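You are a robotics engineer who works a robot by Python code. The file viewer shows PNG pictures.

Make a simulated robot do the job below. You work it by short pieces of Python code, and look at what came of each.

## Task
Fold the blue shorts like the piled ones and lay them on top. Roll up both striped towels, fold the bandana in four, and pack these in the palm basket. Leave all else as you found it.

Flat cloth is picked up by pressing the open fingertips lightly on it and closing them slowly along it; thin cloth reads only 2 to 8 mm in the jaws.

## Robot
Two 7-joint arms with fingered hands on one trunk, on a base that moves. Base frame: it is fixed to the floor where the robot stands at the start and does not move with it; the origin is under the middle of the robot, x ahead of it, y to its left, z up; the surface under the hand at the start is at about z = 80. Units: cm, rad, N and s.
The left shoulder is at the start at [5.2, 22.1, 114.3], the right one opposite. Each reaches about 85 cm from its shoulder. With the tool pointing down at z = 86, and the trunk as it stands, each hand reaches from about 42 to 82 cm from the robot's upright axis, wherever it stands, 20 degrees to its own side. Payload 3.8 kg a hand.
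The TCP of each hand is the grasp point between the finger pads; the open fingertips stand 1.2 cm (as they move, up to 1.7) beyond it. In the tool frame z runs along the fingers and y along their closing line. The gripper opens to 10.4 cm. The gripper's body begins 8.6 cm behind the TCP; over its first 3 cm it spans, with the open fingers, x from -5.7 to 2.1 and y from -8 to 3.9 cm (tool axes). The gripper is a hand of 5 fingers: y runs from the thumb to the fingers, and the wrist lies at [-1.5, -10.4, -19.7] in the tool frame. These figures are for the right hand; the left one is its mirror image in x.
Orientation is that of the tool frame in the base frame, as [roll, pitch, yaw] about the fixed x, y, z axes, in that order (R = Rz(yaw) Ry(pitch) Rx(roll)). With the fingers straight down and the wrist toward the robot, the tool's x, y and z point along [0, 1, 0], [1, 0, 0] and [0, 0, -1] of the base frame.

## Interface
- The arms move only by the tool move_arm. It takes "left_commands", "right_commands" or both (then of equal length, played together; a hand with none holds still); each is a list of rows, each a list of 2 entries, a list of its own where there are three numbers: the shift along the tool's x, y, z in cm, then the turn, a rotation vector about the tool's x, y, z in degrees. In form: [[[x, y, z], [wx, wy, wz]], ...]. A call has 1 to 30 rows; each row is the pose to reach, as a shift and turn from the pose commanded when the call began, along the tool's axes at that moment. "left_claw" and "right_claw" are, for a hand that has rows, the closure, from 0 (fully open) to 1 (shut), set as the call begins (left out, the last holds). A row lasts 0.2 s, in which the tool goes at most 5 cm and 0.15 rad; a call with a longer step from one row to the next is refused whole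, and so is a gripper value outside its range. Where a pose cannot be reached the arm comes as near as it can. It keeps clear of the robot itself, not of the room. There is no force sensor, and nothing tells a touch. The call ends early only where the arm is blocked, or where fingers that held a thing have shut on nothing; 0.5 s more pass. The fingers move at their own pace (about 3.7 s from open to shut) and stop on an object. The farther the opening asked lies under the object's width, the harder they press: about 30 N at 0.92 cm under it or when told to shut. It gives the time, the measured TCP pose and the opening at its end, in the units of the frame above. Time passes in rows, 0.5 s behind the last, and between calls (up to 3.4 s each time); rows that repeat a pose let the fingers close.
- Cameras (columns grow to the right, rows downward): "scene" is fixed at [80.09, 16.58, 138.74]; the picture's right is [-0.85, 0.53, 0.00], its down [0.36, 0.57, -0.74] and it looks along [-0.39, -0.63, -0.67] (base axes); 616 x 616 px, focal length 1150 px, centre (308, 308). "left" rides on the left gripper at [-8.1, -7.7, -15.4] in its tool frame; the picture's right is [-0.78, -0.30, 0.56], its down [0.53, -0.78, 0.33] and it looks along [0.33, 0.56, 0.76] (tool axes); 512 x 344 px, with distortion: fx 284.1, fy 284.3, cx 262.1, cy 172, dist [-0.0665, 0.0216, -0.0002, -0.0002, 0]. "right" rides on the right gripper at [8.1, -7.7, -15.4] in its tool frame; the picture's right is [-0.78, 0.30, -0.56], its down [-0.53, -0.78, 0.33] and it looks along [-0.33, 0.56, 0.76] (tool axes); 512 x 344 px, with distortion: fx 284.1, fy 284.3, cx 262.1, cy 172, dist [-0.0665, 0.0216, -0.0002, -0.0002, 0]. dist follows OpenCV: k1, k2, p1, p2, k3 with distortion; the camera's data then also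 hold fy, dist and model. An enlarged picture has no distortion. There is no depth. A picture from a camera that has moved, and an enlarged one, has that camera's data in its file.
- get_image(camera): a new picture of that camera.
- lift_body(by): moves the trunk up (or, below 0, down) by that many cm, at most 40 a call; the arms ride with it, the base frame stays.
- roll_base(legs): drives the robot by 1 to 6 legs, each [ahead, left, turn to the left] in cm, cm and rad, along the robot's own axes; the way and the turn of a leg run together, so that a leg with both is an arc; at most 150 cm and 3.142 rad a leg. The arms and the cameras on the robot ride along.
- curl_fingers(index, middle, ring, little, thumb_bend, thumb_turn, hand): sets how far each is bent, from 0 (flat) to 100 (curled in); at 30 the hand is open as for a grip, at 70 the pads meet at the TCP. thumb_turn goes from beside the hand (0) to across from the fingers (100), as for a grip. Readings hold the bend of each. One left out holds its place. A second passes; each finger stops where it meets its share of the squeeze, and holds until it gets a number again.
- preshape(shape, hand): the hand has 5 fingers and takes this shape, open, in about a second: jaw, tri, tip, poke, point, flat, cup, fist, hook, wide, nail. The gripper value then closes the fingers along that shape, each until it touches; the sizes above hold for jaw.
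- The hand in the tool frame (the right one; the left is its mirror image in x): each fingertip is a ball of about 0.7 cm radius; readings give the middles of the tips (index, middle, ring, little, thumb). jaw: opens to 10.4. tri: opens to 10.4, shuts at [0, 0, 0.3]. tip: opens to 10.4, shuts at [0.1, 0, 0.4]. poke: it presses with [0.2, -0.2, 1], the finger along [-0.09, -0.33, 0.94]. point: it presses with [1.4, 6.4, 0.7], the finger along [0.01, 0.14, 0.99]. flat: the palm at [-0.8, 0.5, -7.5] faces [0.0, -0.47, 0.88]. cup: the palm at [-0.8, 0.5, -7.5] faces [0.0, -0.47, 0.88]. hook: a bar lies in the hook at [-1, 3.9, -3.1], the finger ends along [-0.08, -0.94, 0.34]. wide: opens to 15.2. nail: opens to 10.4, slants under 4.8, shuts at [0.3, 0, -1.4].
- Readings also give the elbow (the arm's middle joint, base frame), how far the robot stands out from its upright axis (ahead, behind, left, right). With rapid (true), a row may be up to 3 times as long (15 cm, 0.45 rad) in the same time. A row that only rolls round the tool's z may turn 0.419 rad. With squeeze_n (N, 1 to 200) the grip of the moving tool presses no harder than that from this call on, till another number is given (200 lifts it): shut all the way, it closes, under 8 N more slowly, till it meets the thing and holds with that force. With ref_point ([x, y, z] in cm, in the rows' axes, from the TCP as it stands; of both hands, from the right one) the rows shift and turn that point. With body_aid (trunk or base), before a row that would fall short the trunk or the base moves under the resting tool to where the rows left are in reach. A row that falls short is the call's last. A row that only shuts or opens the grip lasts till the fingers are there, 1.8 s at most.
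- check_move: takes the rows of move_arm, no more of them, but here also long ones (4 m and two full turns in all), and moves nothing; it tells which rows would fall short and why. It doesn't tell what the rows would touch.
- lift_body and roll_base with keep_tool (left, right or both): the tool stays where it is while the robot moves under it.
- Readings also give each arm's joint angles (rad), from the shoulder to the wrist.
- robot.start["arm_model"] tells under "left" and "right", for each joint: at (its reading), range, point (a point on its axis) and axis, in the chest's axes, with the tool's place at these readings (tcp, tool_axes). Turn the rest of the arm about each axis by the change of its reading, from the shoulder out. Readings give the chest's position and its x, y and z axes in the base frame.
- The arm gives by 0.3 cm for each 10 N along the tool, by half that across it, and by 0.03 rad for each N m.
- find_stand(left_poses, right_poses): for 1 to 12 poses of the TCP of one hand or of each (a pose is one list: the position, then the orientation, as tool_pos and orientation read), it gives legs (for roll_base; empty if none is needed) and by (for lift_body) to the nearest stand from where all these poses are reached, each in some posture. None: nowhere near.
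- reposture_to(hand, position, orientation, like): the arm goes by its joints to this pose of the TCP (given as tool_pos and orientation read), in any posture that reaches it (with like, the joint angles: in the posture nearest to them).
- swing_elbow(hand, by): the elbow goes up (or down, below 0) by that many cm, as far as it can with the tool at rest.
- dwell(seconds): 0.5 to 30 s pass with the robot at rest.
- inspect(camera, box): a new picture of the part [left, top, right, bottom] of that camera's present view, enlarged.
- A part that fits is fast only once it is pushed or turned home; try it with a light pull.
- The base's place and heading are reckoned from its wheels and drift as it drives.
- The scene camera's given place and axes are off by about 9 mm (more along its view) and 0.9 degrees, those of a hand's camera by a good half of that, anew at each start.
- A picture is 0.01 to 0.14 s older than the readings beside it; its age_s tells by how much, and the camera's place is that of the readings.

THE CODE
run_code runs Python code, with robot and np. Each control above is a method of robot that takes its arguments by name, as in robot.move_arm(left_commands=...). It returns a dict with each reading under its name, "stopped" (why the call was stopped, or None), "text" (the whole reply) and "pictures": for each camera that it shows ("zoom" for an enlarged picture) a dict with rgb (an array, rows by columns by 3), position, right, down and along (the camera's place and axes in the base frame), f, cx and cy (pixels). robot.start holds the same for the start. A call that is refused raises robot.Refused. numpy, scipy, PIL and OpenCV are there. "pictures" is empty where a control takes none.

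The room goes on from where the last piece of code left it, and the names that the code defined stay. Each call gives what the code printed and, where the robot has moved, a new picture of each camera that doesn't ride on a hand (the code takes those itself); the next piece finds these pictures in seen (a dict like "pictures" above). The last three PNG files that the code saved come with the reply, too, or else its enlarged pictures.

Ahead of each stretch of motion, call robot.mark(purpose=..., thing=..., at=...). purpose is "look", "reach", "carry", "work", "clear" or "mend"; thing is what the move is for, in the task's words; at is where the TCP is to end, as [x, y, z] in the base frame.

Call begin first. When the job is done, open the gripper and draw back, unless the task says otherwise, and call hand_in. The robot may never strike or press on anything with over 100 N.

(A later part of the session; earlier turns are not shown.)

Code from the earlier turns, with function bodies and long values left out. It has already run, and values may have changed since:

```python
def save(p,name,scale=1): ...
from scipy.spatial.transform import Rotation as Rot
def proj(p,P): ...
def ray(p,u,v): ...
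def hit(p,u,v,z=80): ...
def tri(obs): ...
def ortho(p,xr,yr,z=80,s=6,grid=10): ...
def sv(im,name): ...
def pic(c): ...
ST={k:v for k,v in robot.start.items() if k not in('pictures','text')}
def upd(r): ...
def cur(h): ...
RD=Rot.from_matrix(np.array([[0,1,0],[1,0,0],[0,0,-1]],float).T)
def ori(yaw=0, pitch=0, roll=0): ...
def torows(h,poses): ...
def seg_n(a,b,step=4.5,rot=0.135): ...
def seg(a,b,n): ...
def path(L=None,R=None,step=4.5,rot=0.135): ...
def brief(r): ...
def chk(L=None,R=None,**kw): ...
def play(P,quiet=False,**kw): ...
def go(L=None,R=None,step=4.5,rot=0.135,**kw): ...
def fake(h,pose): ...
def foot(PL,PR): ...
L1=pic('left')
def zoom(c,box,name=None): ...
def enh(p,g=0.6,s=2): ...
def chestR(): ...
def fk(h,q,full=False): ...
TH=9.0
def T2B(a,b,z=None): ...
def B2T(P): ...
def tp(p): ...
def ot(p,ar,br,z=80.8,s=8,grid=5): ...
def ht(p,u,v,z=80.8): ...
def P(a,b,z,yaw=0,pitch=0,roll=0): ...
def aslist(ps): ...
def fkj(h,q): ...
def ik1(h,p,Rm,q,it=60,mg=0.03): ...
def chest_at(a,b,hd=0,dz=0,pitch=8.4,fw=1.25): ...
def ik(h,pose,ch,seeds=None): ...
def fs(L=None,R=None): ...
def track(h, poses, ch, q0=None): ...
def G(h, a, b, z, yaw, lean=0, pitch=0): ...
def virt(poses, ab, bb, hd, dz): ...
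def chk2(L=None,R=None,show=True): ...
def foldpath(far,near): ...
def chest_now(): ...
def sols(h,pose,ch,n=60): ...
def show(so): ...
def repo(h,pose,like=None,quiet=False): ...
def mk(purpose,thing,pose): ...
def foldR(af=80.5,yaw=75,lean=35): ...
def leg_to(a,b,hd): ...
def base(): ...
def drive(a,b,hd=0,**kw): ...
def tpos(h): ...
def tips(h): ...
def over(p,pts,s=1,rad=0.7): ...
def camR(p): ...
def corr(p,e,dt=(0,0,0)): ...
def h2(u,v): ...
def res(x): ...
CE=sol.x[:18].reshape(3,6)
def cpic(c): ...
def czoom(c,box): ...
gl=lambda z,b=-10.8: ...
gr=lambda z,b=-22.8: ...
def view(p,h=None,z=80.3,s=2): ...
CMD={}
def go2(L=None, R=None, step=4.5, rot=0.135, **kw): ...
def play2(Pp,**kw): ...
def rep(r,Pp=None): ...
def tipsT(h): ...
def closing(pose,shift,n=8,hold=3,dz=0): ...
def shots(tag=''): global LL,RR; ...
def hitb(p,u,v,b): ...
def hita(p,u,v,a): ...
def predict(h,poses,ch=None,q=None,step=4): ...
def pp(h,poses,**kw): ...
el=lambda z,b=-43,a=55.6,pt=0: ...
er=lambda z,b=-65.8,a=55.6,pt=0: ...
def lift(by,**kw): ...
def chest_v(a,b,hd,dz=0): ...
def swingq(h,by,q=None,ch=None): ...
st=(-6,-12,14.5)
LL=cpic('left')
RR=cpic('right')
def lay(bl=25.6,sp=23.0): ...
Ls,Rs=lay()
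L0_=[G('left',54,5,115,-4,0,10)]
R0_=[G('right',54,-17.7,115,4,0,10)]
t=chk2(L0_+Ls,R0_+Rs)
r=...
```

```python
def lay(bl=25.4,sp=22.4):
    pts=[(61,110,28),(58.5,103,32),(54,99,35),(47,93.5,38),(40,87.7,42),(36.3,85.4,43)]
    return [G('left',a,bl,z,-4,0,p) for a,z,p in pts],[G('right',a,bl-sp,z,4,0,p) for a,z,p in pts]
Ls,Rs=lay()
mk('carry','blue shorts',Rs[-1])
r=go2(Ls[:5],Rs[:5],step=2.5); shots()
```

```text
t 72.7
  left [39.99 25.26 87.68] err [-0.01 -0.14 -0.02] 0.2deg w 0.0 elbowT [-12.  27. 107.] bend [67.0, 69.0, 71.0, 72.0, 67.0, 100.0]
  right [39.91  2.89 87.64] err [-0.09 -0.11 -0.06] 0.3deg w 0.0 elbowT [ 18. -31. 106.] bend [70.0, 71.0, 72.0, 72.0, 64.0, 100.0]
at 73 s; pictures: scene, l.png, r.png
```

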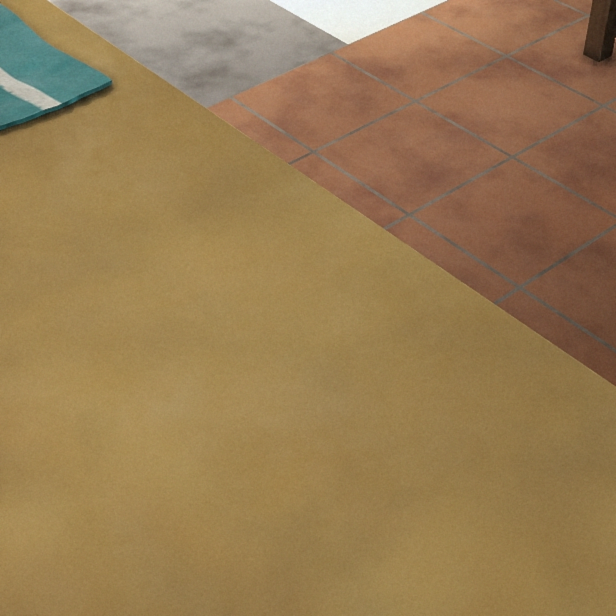

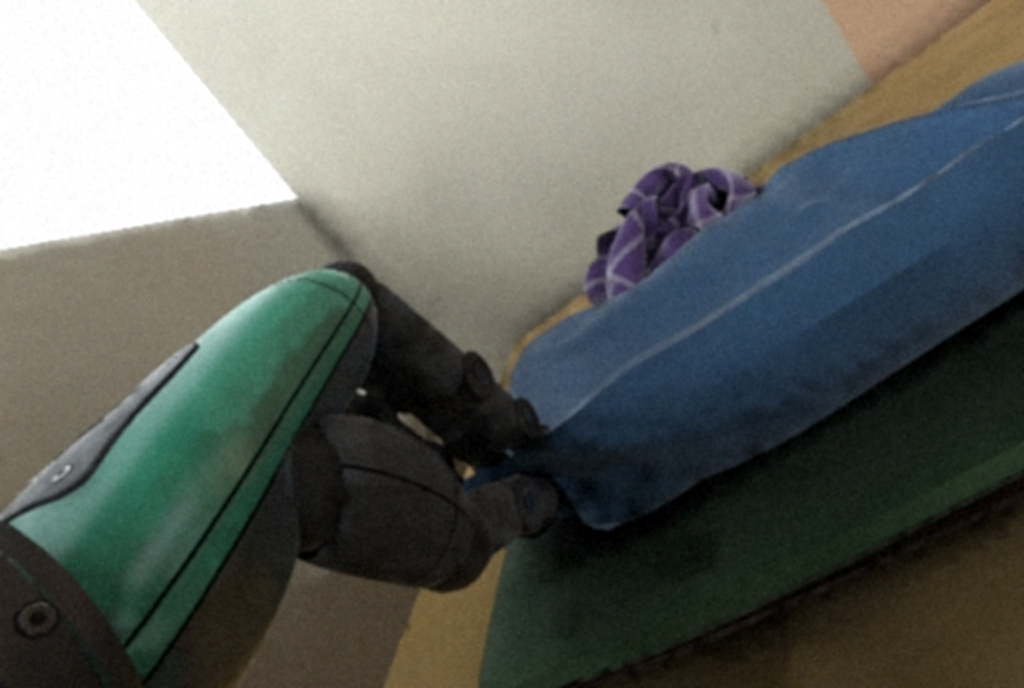

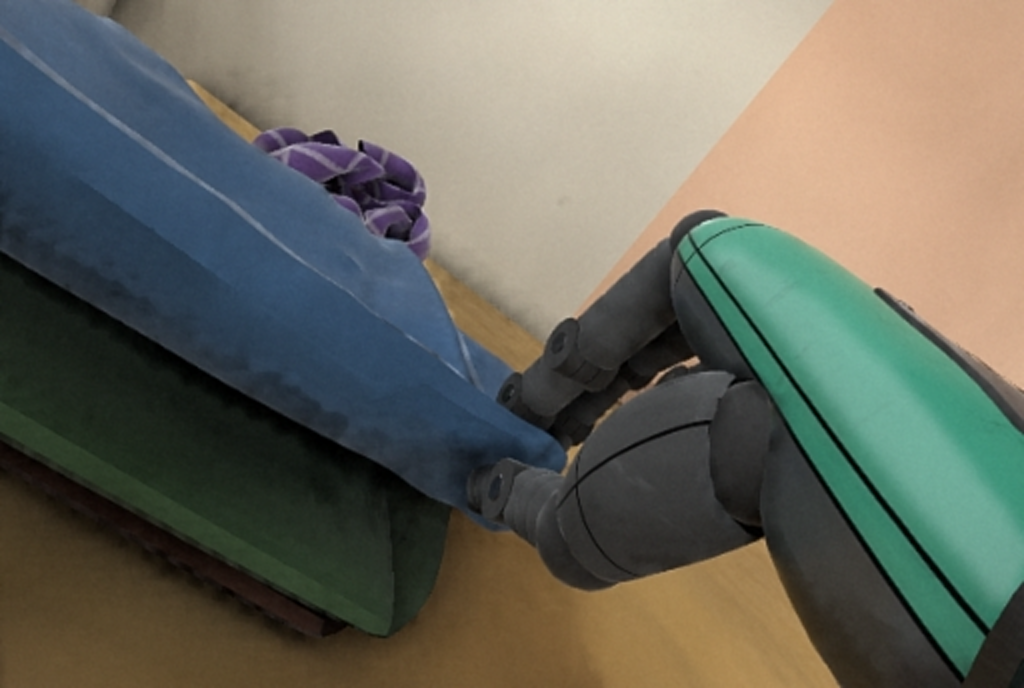

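```python
for z in(82,82.5,83,83.5):
    print(z,'R corner',ht(RR,194,317,z),'R top band',ht(RR,100,262,z),'L corner',ht(LL,241,340,z),'L edge',ht(LL,252,280,z),'L front',ht(LL,480,240,z))
L1c=corr(L1,CE[0])
for n,o in[('P1',[(L1c,*h2(722,572)),(RR,*h2(388,635))]),('PL',[(L1c,*h2(513,452)),(LL,*h2(483,690))])]:
    X,e=tri(o); print(n,B2T(X).round(2),np.round(e,2))
sv(np.hstack([ot(LL,(28,66),(-6,36),82.8,14,2),ot(RR,(28,66),(-6,36),82.8,14,2)]),'o.png')
```

```text
82 R corner [36.9  3.6 82. ] R top band [37.5  9.6 82. ] L corner [38.8 31.5 82. ] L edge [45.6 31.6 82. ] L front [37.1 14.8 82. ]
82.5 R corner [36.4  3.8 82.5] R top band [36.9  9.5 82.5] L corner [38.2 30.9 82.5] L edge [44.7 31.1 82.5] L front [36.6 14.9 82.5]
83 R corner [35.8  4.1 83. ] R top band [36.3  9.5 83. ] L corner [37.5 30.4 83. ] L edge [43.8 30.5 83. ] L front [36. 15. 83.]
83.5 R corner [35.3  4.3 83.5] R top band [35.8  9.5 83.5] L corner [36.9 29.8 83.5] L edge [42.9 30.  83.5] L front [35.5 15.1 83.5]
P1 [36.04  4.17 82.86] [0.16 0.16]
PL [36.36 29.79 83.71] [0.22 0.22]
at 73 s; pictures: o.png
```

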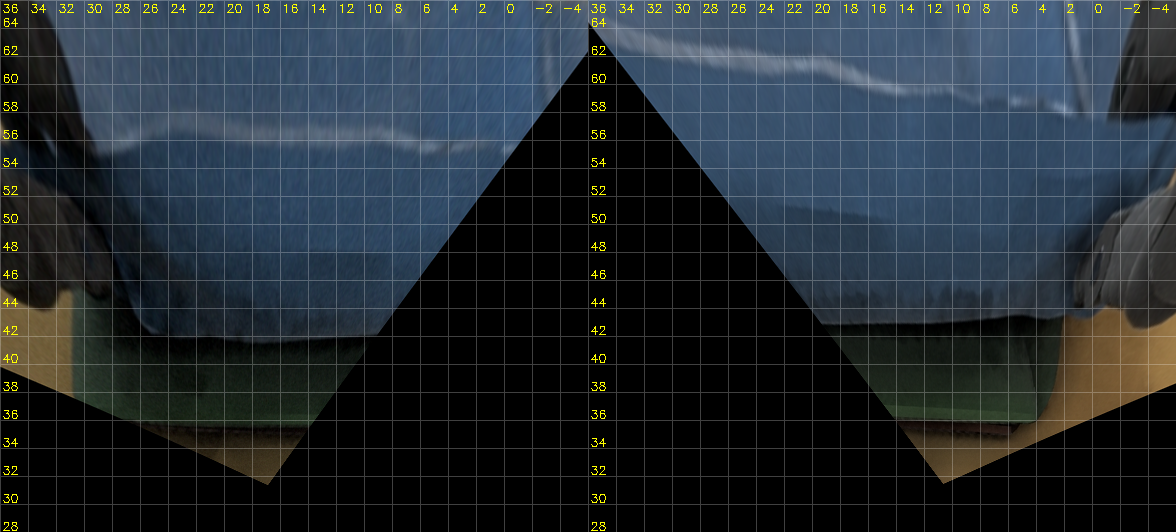

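```python
bl,sp=25.4,22.4
def both(pts,bl=bl,sp=sp,yw=4): return [G('left',a,bl,z,-yw,0,p) for a,z,p in pts],[G('right',a,bl-sp,z,yw,0,p) for a,z,p in pts]
La,Ra=both([(36.0,86.1,43)])
Lb,Rb=both([(35.9,86.7,43),(32,87.2,42),(30.5,91,35)])
Lc=[G('left',36,17,104,-10,0,0)];Rc=[G('right',36,-9,104,5,0,0)]
pp('left',La+Lb+Lc);pp('right',Ra+Rb+Rc);t=chk2(La+Lb+Lc,Ra+Rb+Rc)
if t.startswith('every'):
    r=go2(La,Ra,step=1.5)
    mk('clear','blue shorts',Rc[-1])
    r=go2(Lb,Rb,step=[0.12,1.0,2.5],left_claw=0.68,right_claw=0.68); shots()
```

```text
left [([-15, 26, 106], True), ([-15, 27, 107], True), ([-19, 27, 108], True), ([-21, 30, 111], True), ([-3, 34, 115], True)] q [ 0.63  0.87 -0.63  2.01  0.88 -1.27  0.34]
right [([16, -31, 105], True), ([16, -31, 105], True), ([15, -31, 105], True), ([16, -32, 105], True), ([21, -41, 110], True)] q [ 0.67  0.53 -0.89  2.19  0.29 -1.84  1.14]
every row is in reach
t 73.8
  left [36.06 25.28 86.15] err [ 0.06 -0.12  0.05] 0.2deg w 0.0 elbowT [-15.  26. 106.] bend [67.0, 69.0, 71.0, 72.0, 67.0, 100.0]
  right [35.85  2.85 86.06] err [-0.15 -0.15 -0.04] 0.3deg w 0.0 elbowT [ 16. -31. 105.] bend [70.0, 71.0, 72.0, 72.0, 64.0, 100.0]
t 78.1
  left [30.46 25.31 90.97] err [-0.04 -0.09 -0.03] 0.3deg w 3.45 elbowT [-21.  29. 111.] bend [57.0, 57.0, 57.0, 57.0, 56.0, 100.0]
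  right [30.5   2.83 90.98] err [-0.   -0.17 -0.02] 0.3deg w 3.32 elbowT [ 16. -32. 105.] bend [57.0, 57.0, 57.0, 57.0, 58.0, 100.0]
at 78 s; pictures: scene, l.png, r.png
```

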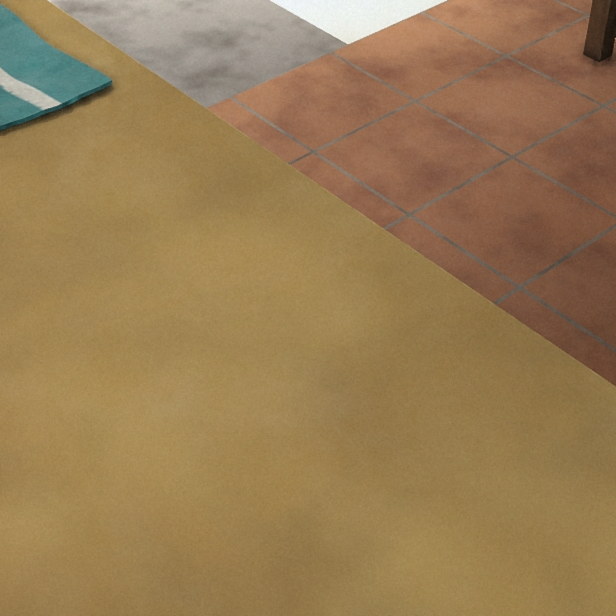

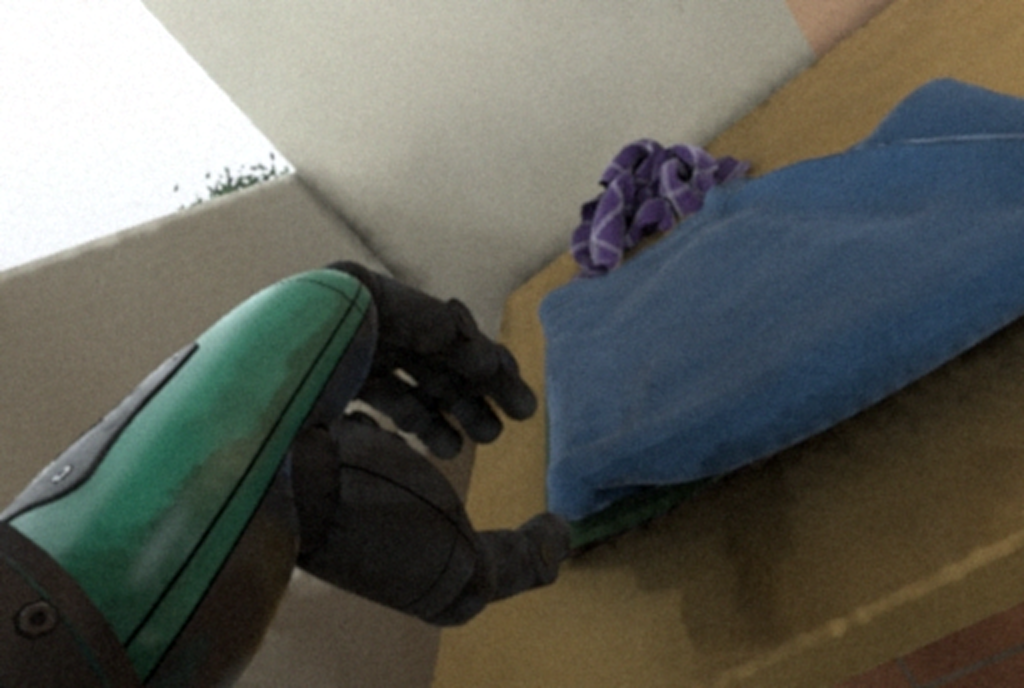

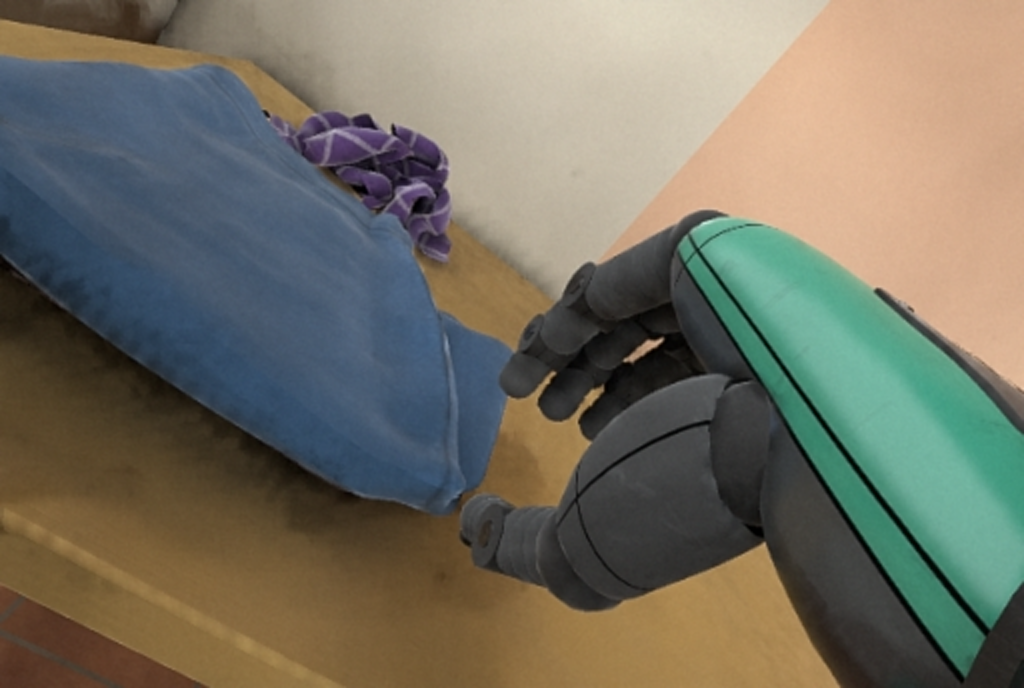

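```python
Lc=[G('left',38,13,107,-12,0,0)];Rc=[G('right',38,-14,110,22,0,0)]
pp('left',Lc);pp('right',Rc);t=chk2(Lc,Rc)
if t.startswith('every'):
    mk('clear','blue shorts',Rc[-1])
    r=go2(Lc,Rc); shots()
    sv(np.hstack([ot(LL,(26,92),(-10,42),85,10,5),ot(RR,(26,92),(-10,42),85,10,5)]),'o.png')
```

```text
left [([1, 31, 114], True)] q [ 0.74  0.73 -0.66  1.97  0.84 -1.39  0.35]
right [([22, -49, 118], True)] q [ 0.84  0.86 -0.8   2.28  0.75 -1.6   0.92]
every row is in reach
t 80.6
  left [ 38.11  12.79 106.96] err [ 0.11 -0.21 -0.04] 0.3deg w 3.45 elbowT [  2.  31. 114.] bend [57.0, 57.0, 57.0, 57.0, 56.0, 100.0]
  right [ 37.99 -14.17 109.96] err [-0.01 -0.17 -0.04] 0.1deg w 3.32 elbowT [ 22. -49. 118.] bend [57.0, 57.0, 57.0, 57.0, 58.0, 100.0]
at 81 s; pictures: scene, l.png, r.png, o.png
```

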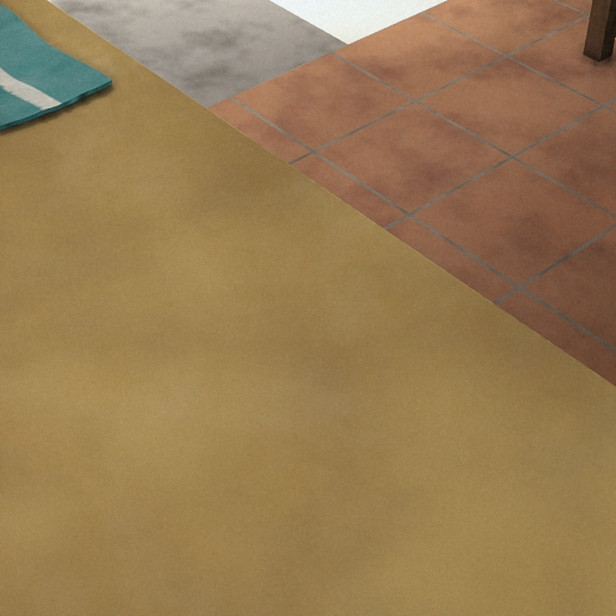

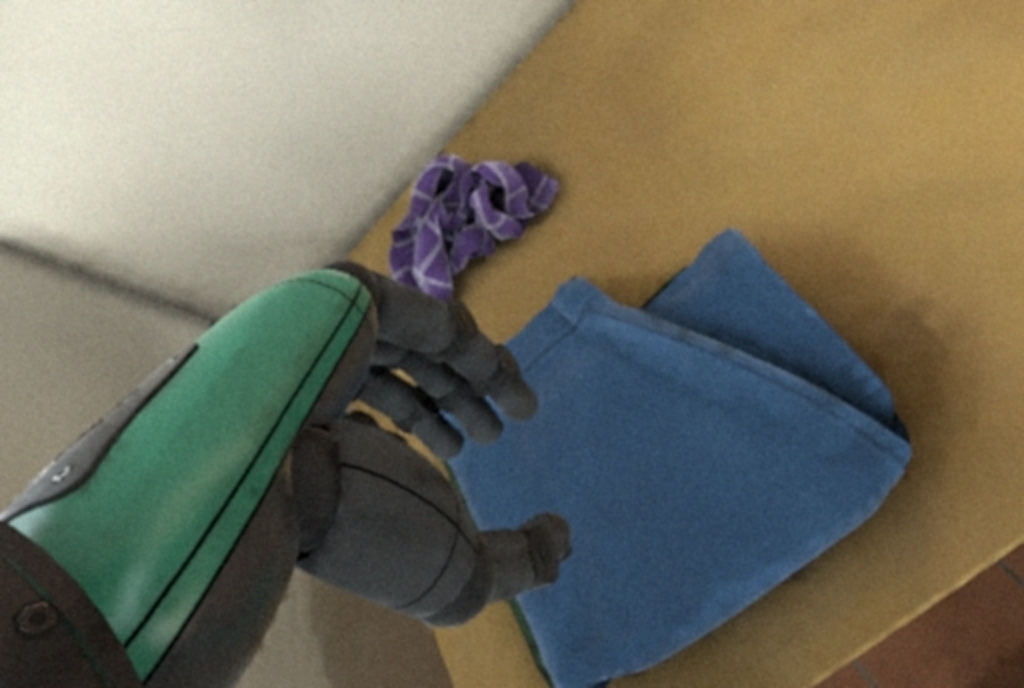

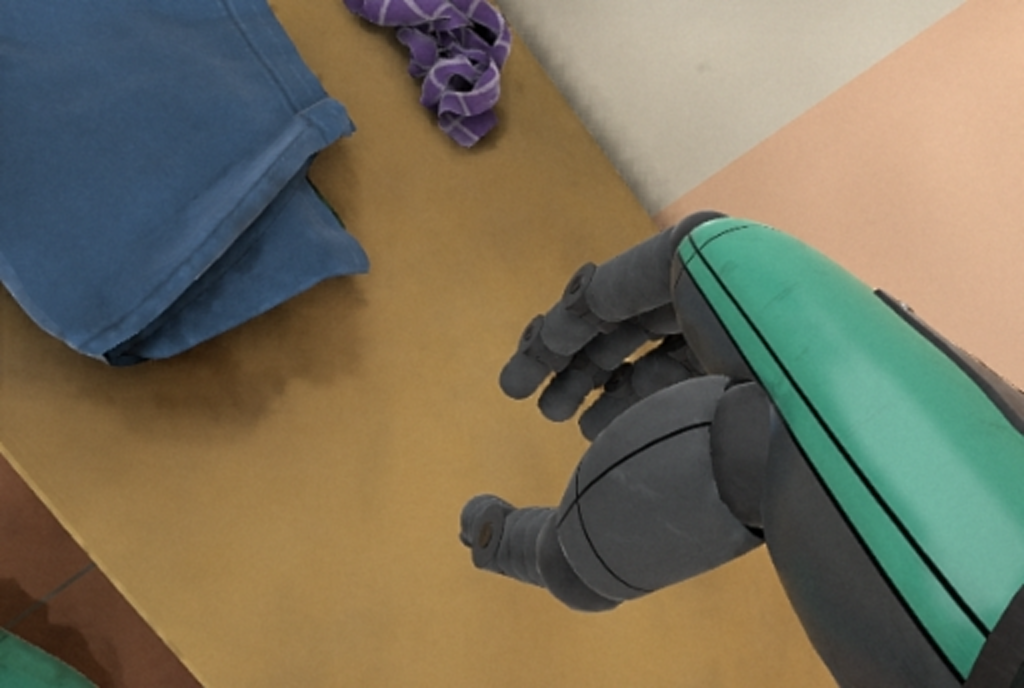

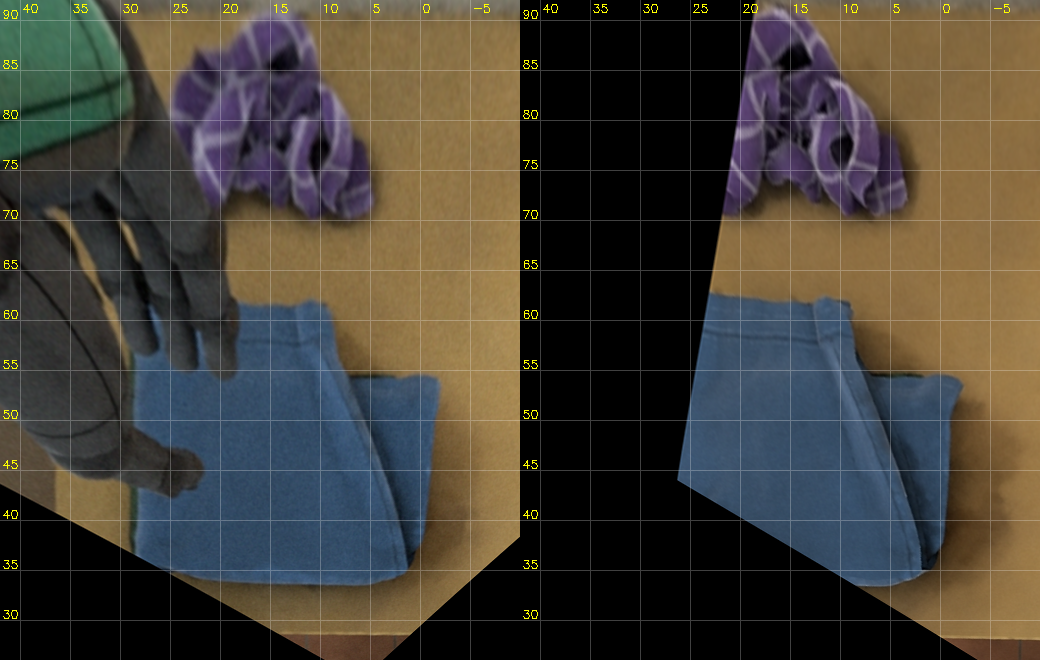

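```python
def two(a,z,p,bc=-94,sp=21.5,yw=6,lean=0): return G('left',a,bc+sp/2,z,-yw,lean,p),G('right',a,bc-sp/2,z,yw,lean,p)
def twos(pts,**kw):
    o=[two(*p,**kw) for p in pts]; return [x[0] for x in o],[x[1] for x in o]
flip=[(35,90,0),(35,81.4,0),(37,86,-10),(44,84,-35),(48,90,-20)]
# flat hand: fingertips lie about 8.4 cm ahead of the TCP and 6.8 above it at pitch 28
stroke=[(40,86,28),(40,78,28),(62,78,28),(52,84,28),(52,79,28),(76,79,28)]
for st,dz in[((-6,-94,0),0),((-5,-94,0),-10),((-4,-94,0),-14)]:
    for nm,pts in[('flip',flip),('stroke',stroke)]:
        L,R=twos(pts); print(st,dz,nm,end=' '); chk2(virt(L,*st,dz),virt(R,*st,dz))
```

```text
(-6, -94, 0) 0 flip every row is in reach
(-6, -94, 0) 0 stroke left hand would fall short: row 3, 6 (row 3: the arm is stretched; short by 1.0 cm and 0.0 rad; the last pose is in reach with the trunk moved by -25.0 cm; with body_aid the robot looks for a place from which the rows are in reach) | right hand would fall short: row 3, 6 (row 3: the arm is stretched; short by 0.9 cm and 0.0 rad; the last pose is in reach with the trunk moved by -25.0 cm; with body_aid the robot looks
(-5, -94, 0) -10 flip every row is in reach
(-5, -94, 0) -10 stroke left hand would fall short: row 6 (row 6: the arm is stretched; short by 6.6 cm and 0.0 rad; the last pose is in reach with the trunk moved by -20.0 cm; with body_aid the robot looks for a place from which the rows are in reach) | right hand would fall short: row 6 (row 6: the arm is stretched; short by 6.5 cm and 0.0 rad; the last pose is in reach with the trunk moved by -20.0 cm; with body_aid the robot looks for a
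(-4, -94, 0) -14 flip every row is in reach
(-4, -94, 0) -14 stroke left hand would fall short: row 6 (row 6: the arm is stretched; short by 3.6 cm and 0.0 rad; the last pose is in reach with the trunk moved by -20.0 cm; with body_aid the robot looks for a place from which the rows are in reach) | right hand would fall short: row 6 (row 6: the arm is stretched; short by 3.6 cm and 0.0 rad; the last pose is in reach with the trunk moved by -20.0 cm; with body_aid the robot looks for a
at 81 s; pictures: scene
```

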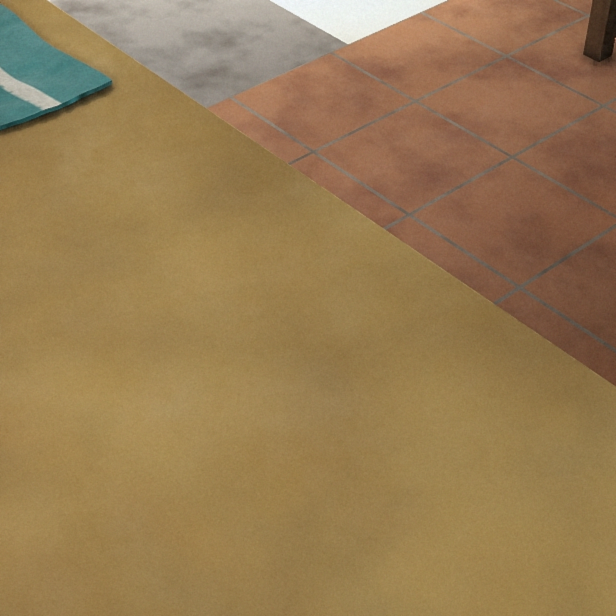

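```python
mk('reach','teal striped towel',T2B(39,-107,110))
r=drive(-3,-94,0); CMD.clear(); rep(r); shots(); L6,R6=LL,RR
sv(np.hstack([ot(LL,(24,96),(-145,-70),80.6,9,5),ot(RR,(24,96),(-145,-70),80.6,9,5)]),'o.png')
```

```text
leg [ -6.85 -82.21  -0.25] -> base (np.float64(-2.62), np.float64(-94.74), np.float64(0.4)) t 86.4 stopped None
t 86.4
  left [ 46.57 -81.46 106.97]  w 3.45 elbowT [ 16. -55. 114.] bend [57.0, 57.0, 57.0, 57.0, 56.0, 100.0]
  right [  39.95 -107.61  109.91]  w 3.32 elbowT [  16. -138.  118.] bend [57.0, 57.0, 57.0, 57.0, 58.0, 100.0]
at 86 s; pictures: scene, l.png, r.png, o.png
```

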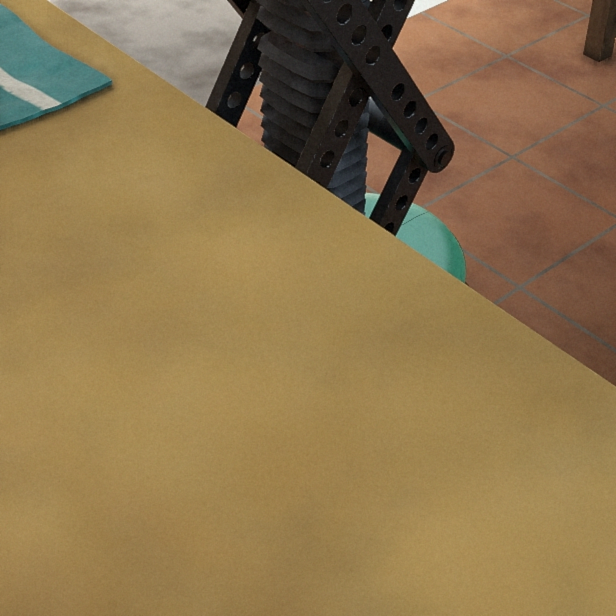

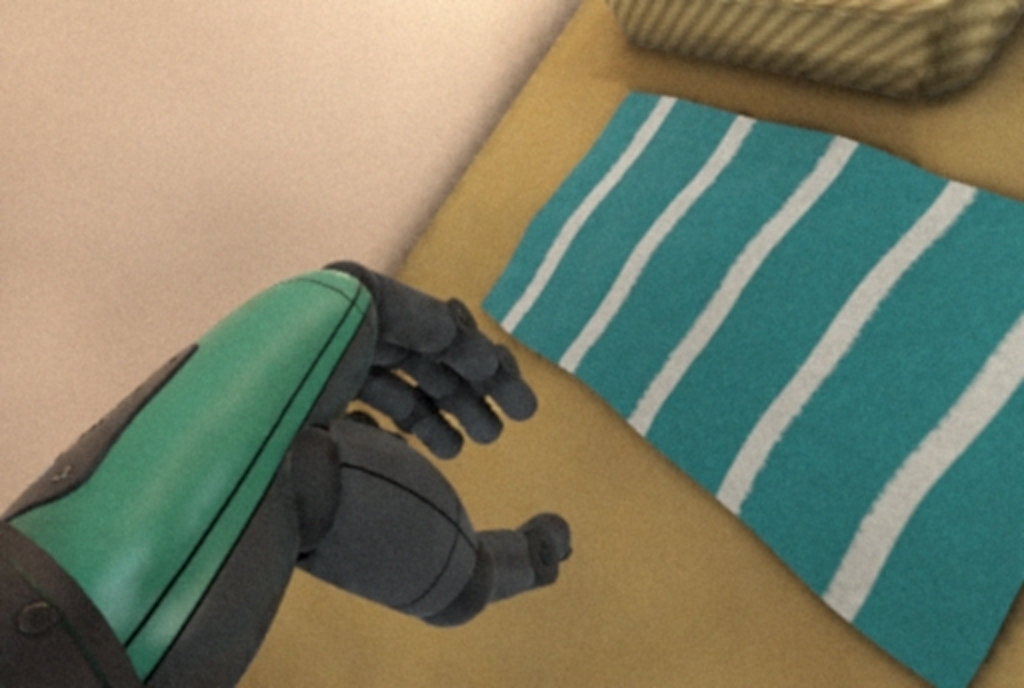

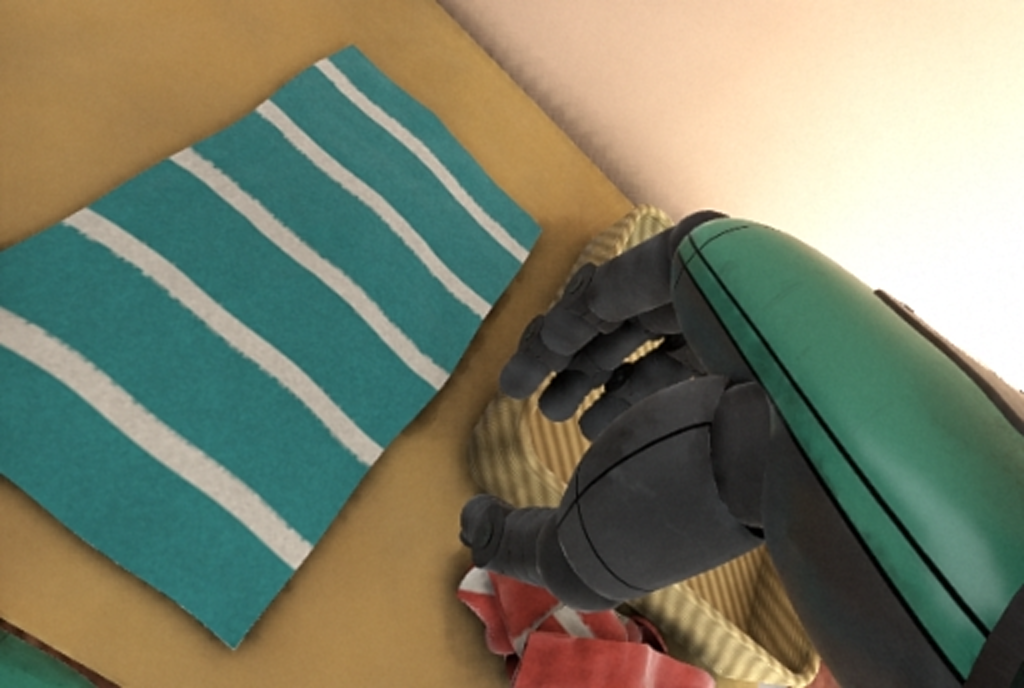

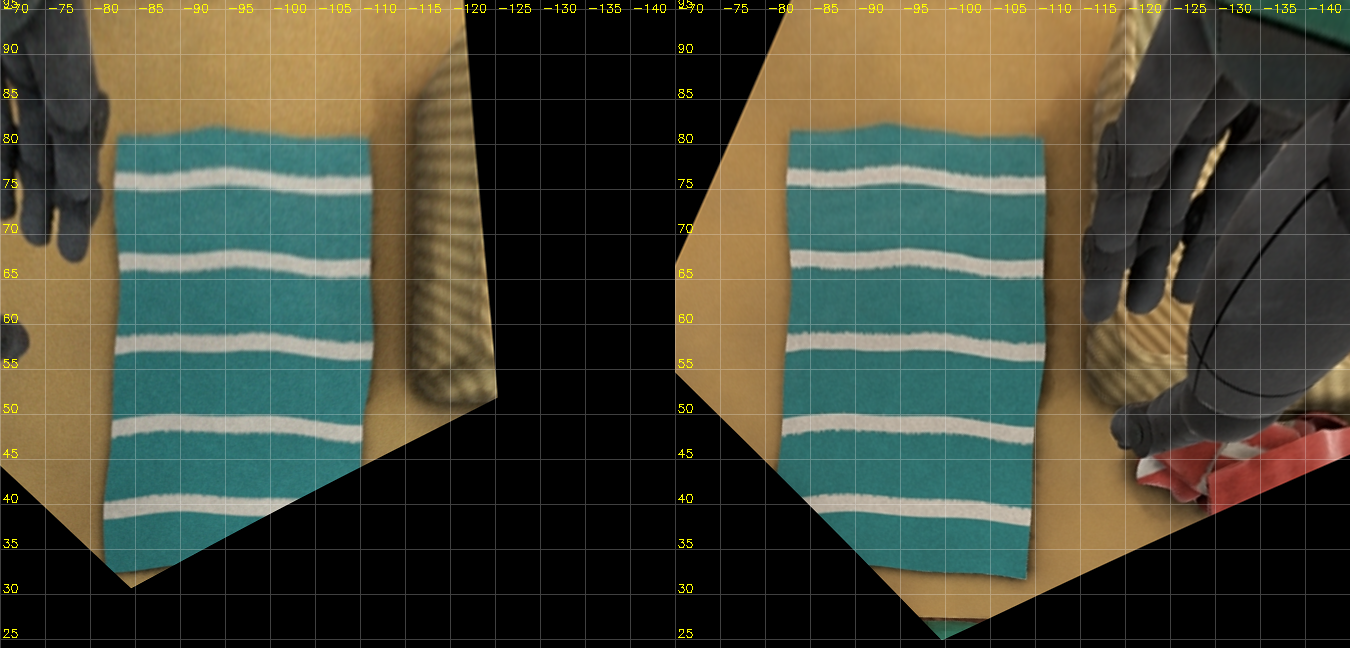

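```python
zr6=czoom('right',[225,190,420,344]); sv(enh(zr6,0.8,2),'z1.png')
mk('reach','teal striped towel',T2B(40,-107.6,97))
r=lift(-13); shots(); L7,R7=LL,RR
```

```text
stopped None chest [ -2.2 -94.7 117. ] pitch 6.8 [-24.2, 21.5]
t 88.5
  left [ 46.57 -81.41  94.17]  w 3.45 elbowT [ 17. -55.  99.] bend [57.0, 57.0, 57.0, 57.0, 56.0, 100.0]
  right [  39.95 -107.55   97.05]  w 3.32 elbowT [  17. -136.  100.] bend [57.0, 57.0, 57.0, 57.0, 58.0, 100.0]
at 89 s; pictures: scene, z1.png, l.png, r.png
```

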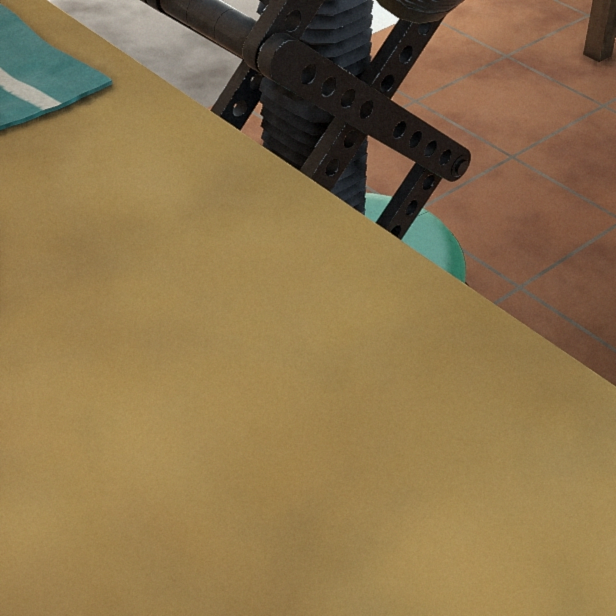

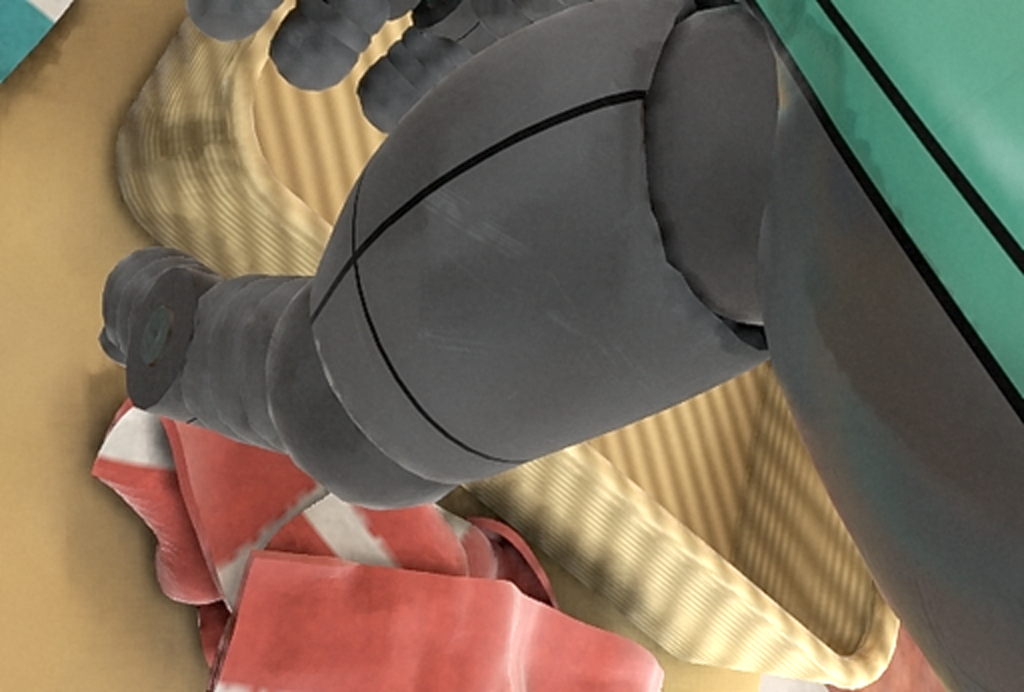

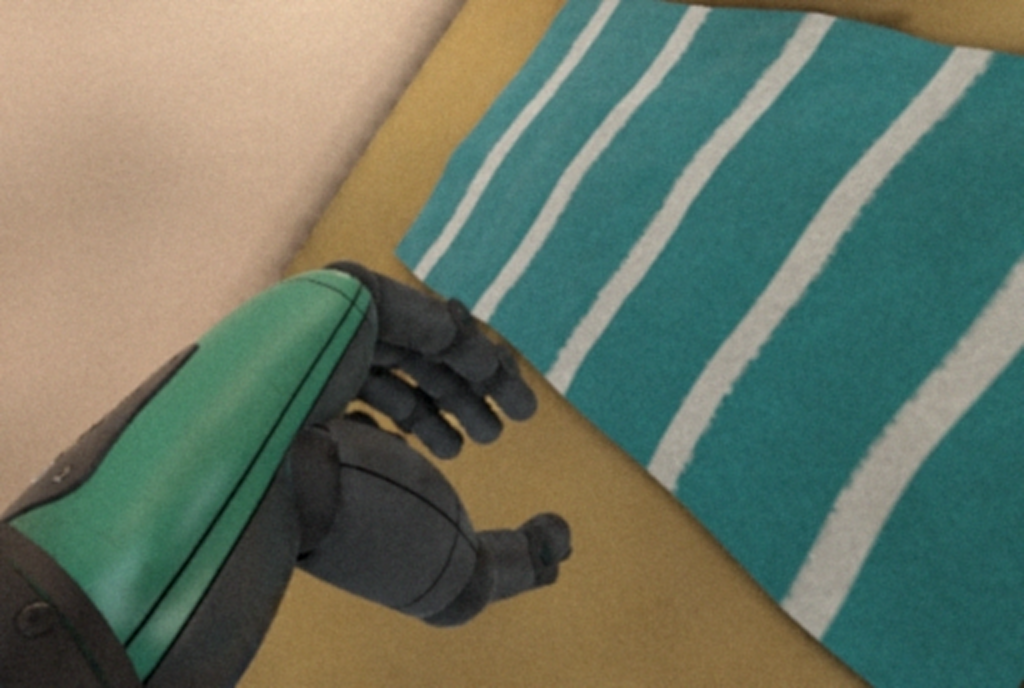

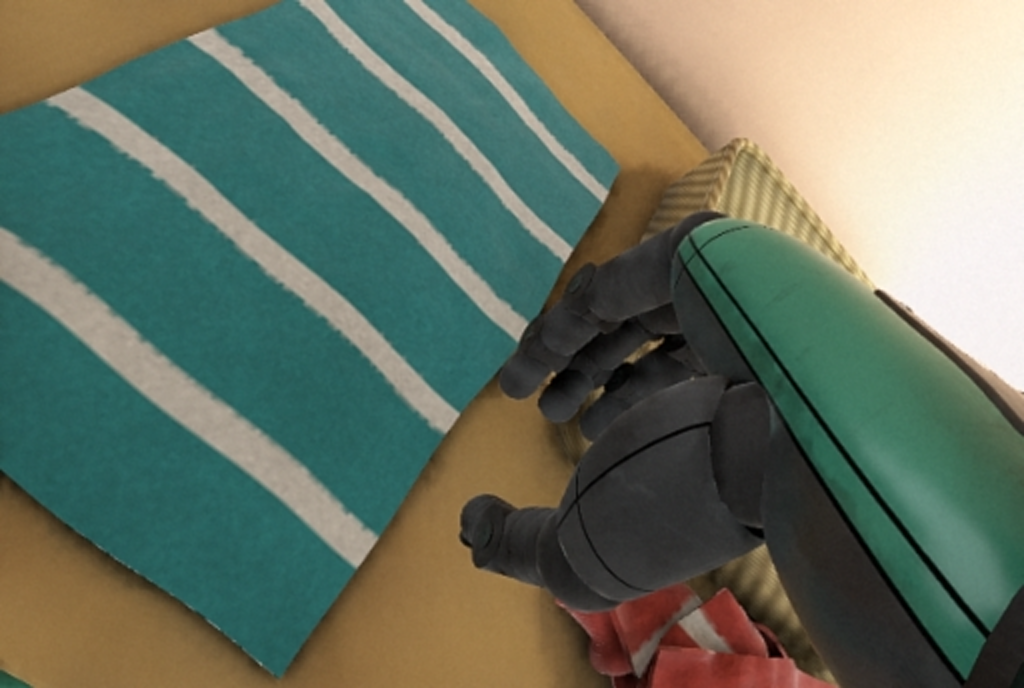

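```python
def triT(*o):
    X,e=tri([(p,*h2(u,v)) for p,u,v in o]); return B2T(X).round(2),np.round(e,2)
print('rim far-left',triT((R6,648,206),(R7,742,139)))
print('towel FR',triT((R6,542,231),(R7,621,167),(L6,630,92)))
print('towel FL',triT((R6,354,45),(L6,483,305),(L7,396,252)))
print('towel NR',triT((R6,234,650),(R7,281,676)))
print('stripe1 L',triT((L6,850,622),(L7,820,640)))
for z in(88,90,92): print(z,'rim NL',ht(zr6,120,72,z),'rim NR',ht(zr6,430,338,z),'rim FL',ht(R7,371,69.5,z))
sv(np.hstack([ot(L7,(24,60),(-118,-74),80.6,14,2),ot(R7,(24,60),(-118,-74),80.6,14,2)]),'o.png')
```

```text
rim far-left (array([  86.89, -117.95,   88.69]), array([0.04, 0.04]))
towel FR (array([  81.02, -111.1 ,   80.27]), array([0.15, 0.26, 0.15]))
towel FL (array([ 81.01, -83.14,  80.53]), array([0.44, 0.28, 0.2 ]))
towel NR (array([  31.68, -108.69,   82.33]), array([0., 0.]))
stripe1 L (array([ 38.23, -81.46,  80.71]), array([0.11, 0.11]))
88 rim NL [  52.7 -117.7   88. ] rim NR [  51.4 -155.6   88. ] rim FL [  88.5 -118.6   88. ]
90 rim NL [  51.5 -116.8   90. ] rim NR [  50.3 -152.6   90. ] rim FL [  83.8 -117.1   90. ]
92 rim NL [  50.4 -115.9   92. ] rim NR [  49.2 -149.7   92. ] rim FL [  79.  -115.6   92. ]
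at 89 s; pictures: o.png
```

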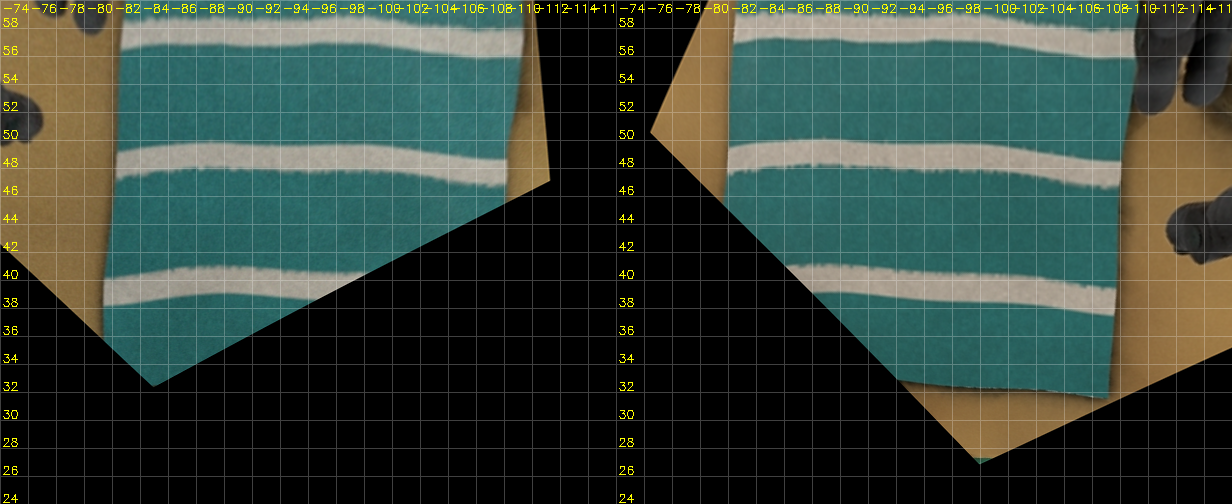

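```python
TW=dict(bc=-95.2,a0=32.35,ang=-2.0,sp=21.0,yw=6)
def tw(s,z,p,sp=None,yw=None,dl=0,dr=0,lean=0):
    # poses of both hands at distance s along the towel from its near edge
    sp=TW['sp'] if sp is None else sp; yw=TW['yw'] if yw is None else yw
    t=np.radians(TW['ang']);u=np.array([np.cos(t),np.sin(t)]);v=np.array([-u[1],u[0]]);o=np.array([TW['a0'],TW['bc']])
    l=o+u*(s+dl)+v*sp/2;r_=o+u*(s+dr)-v*sp/2
    f=lambda h,q,sg:(T2B(q[0],q[1],z),Rot.from_euler('z',TH+TW['ang'],degrees=True)*Rot.from_euler('y',-p,degrees=True)*Rot.from_euler('z',sg*yw,degrees=True)*Rot.from_euler('x',-sg*lean,degrees=True)*RD)
    return f('left',l,-1),f('right',r_,1)
def tws(pts,**kw):
    o=[tw(*p,**kw) for p in pts]; return [x[0] for x in o],[x[1] for x in o]
def run(LR,step=4.5,check=True,**kw):
    L,R=LR
    if check:
        t=chk2(L,R,False)
        if not t.startswith('every'): print('NOT RUN:',t[:600]); return None
    return go2(L,R,step=step,**kw)
mk('reach','teal striped towel',tw(2.3,81.2,3)[1])
r=run(tws([(2.4,86,3),(2.3,82.3,3),(2.3,81.2,3)]),step=[4,2,0.6],left_claw=0.61,right_claw=0.61)
LL=cpic('left');RR=cpic('right');sv(view(LL,'left'),'l.png');sv(view(RR,'right'),'r.png');print(tipsT('left'),tipsT('right'))
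```

```text
t 90.6
  left [ 34.9  -84.84  81.61] err [-0.12 -0.06  0.41] 0.1deg w 4.06 elbowT [  7. -54.  94.] bend [54.0, 54.0, 54.0, 54.0, 54.0, 100.0]
  right [  34.22 -105.76   81.81] err [-0.07  0.01  0.61] 0.3deg w 4.05 elbowT [   9. -137.   97.] bend [54.0, 54.0, 54.0, 54.0, 55.0, 100.0]
[[ 37.45 -85.78  81.33]
 [ 37.87 -84.15  81.33]
 [ 38.02 -82.59  81.7 ]
 [ 38.44 -81.03  83.  ]
 [ 32.3  -84.38  81.18]] [[  37.03 -104.93   81.48]
 [  37.15 -106.71   81.5 ]
 [  37.25 -108.3    81.83]
 [  37.45 -109.86   83.25]
 [  31.56 -106.11   81.4 ]]
at 91 s; pictures: scene, l.png, r.png
```

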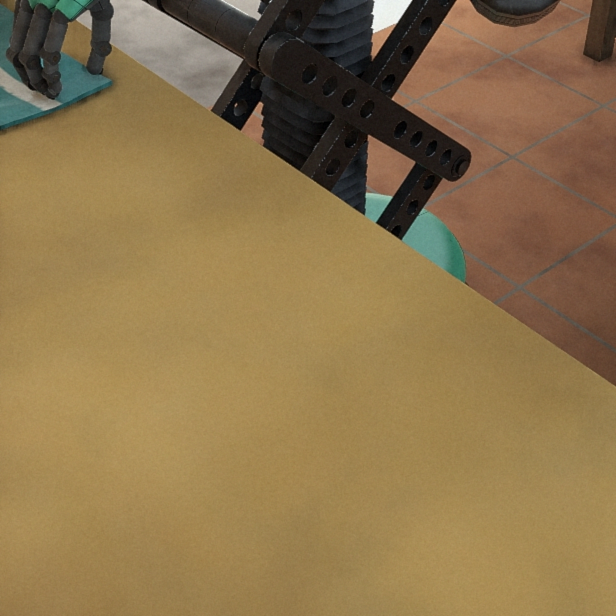

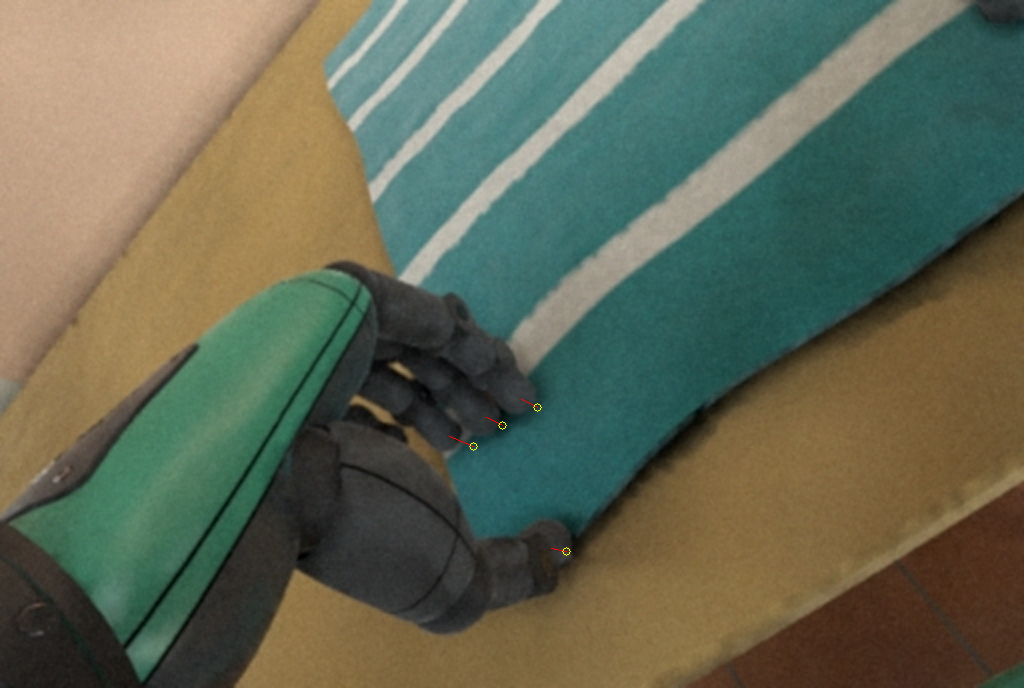

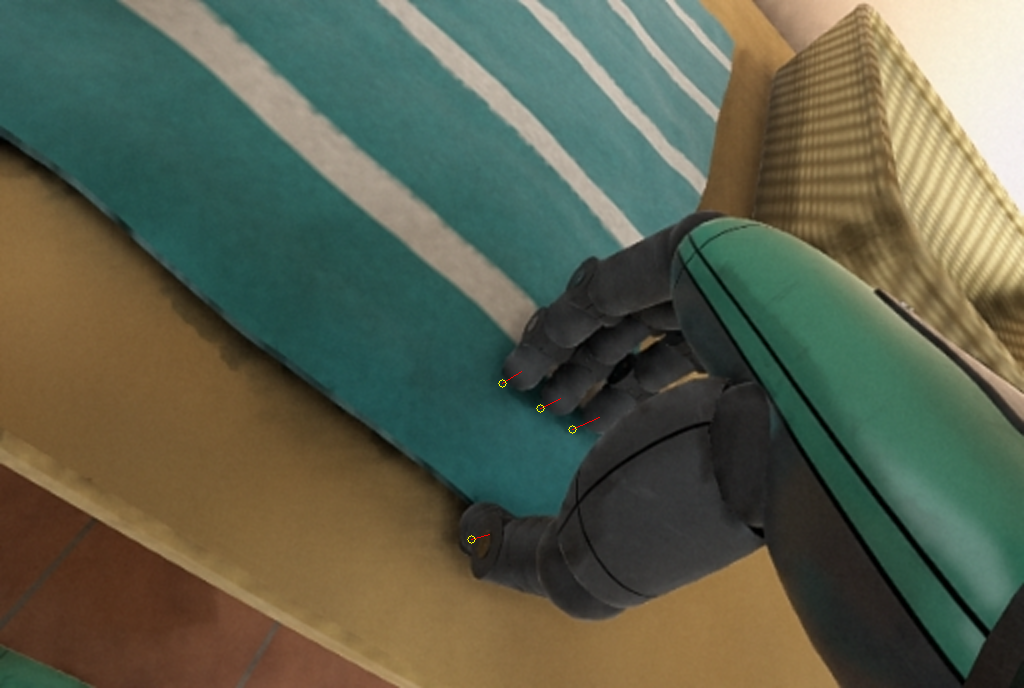

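```python
def dz(pose,d): return (pose[0]+np.array([0,0,d]),pose[1])
mk('work','teal striped towel',tw(11,84,-30)[1])
l,r_=tw(2.3,81.35,3)
r=play2({'left':closing(l,1.3,7,2),'right':closing(dz(r_,0.15),1.3,7,2)},left_claw=1.0,right_claw=1.0)
r=run(tws([(4.2,84,-3),(6,86,-12)]),step=1.5); shots()
def szoom(box,name='z1.png'):
    z=czoom('scene',box); sv(enh(z,0.8,1.5),name); return z
_=szoom([0,0,150,150])
```

```text
t 92.9
  left [ 36.22 -85.04  81.59] err [-0.08 -0.08  0.24] 0.2deg w 0.48 elbowT [  8. -55.  94.] bend [72.0, 72.0, 72.0, 72.0, 59.0, 100.0]
  right [  35.56 -105.55   81.84] err [-0.02  0.13  0.34] 0.5deg w 0.0 elbowT [   9. -137.   96.] bend [70.0, 71.0, 72.0, 72.0, 68.0, 100.0]
t 94.5
  left [ 38.64 -84.91  85.86] err [-0.07  0.01 -0.14] 0.1deg w 0.0 elbowT [ 14. -58.  94.] bend [71.0, 72.0, 72.0, 72.0, 62.0, 100.0]
  right [  37.95 -105.89   85.91] err [-0.03  0.01 -0.09] 0.4deg w 0.0 elbowT [  15. -134.   97.] bend [70.0, 71.0, 72.0, 72.0, 68.0, 100.0]
at 95 s; pictures: scene, l.png, r.png, z1.png
```

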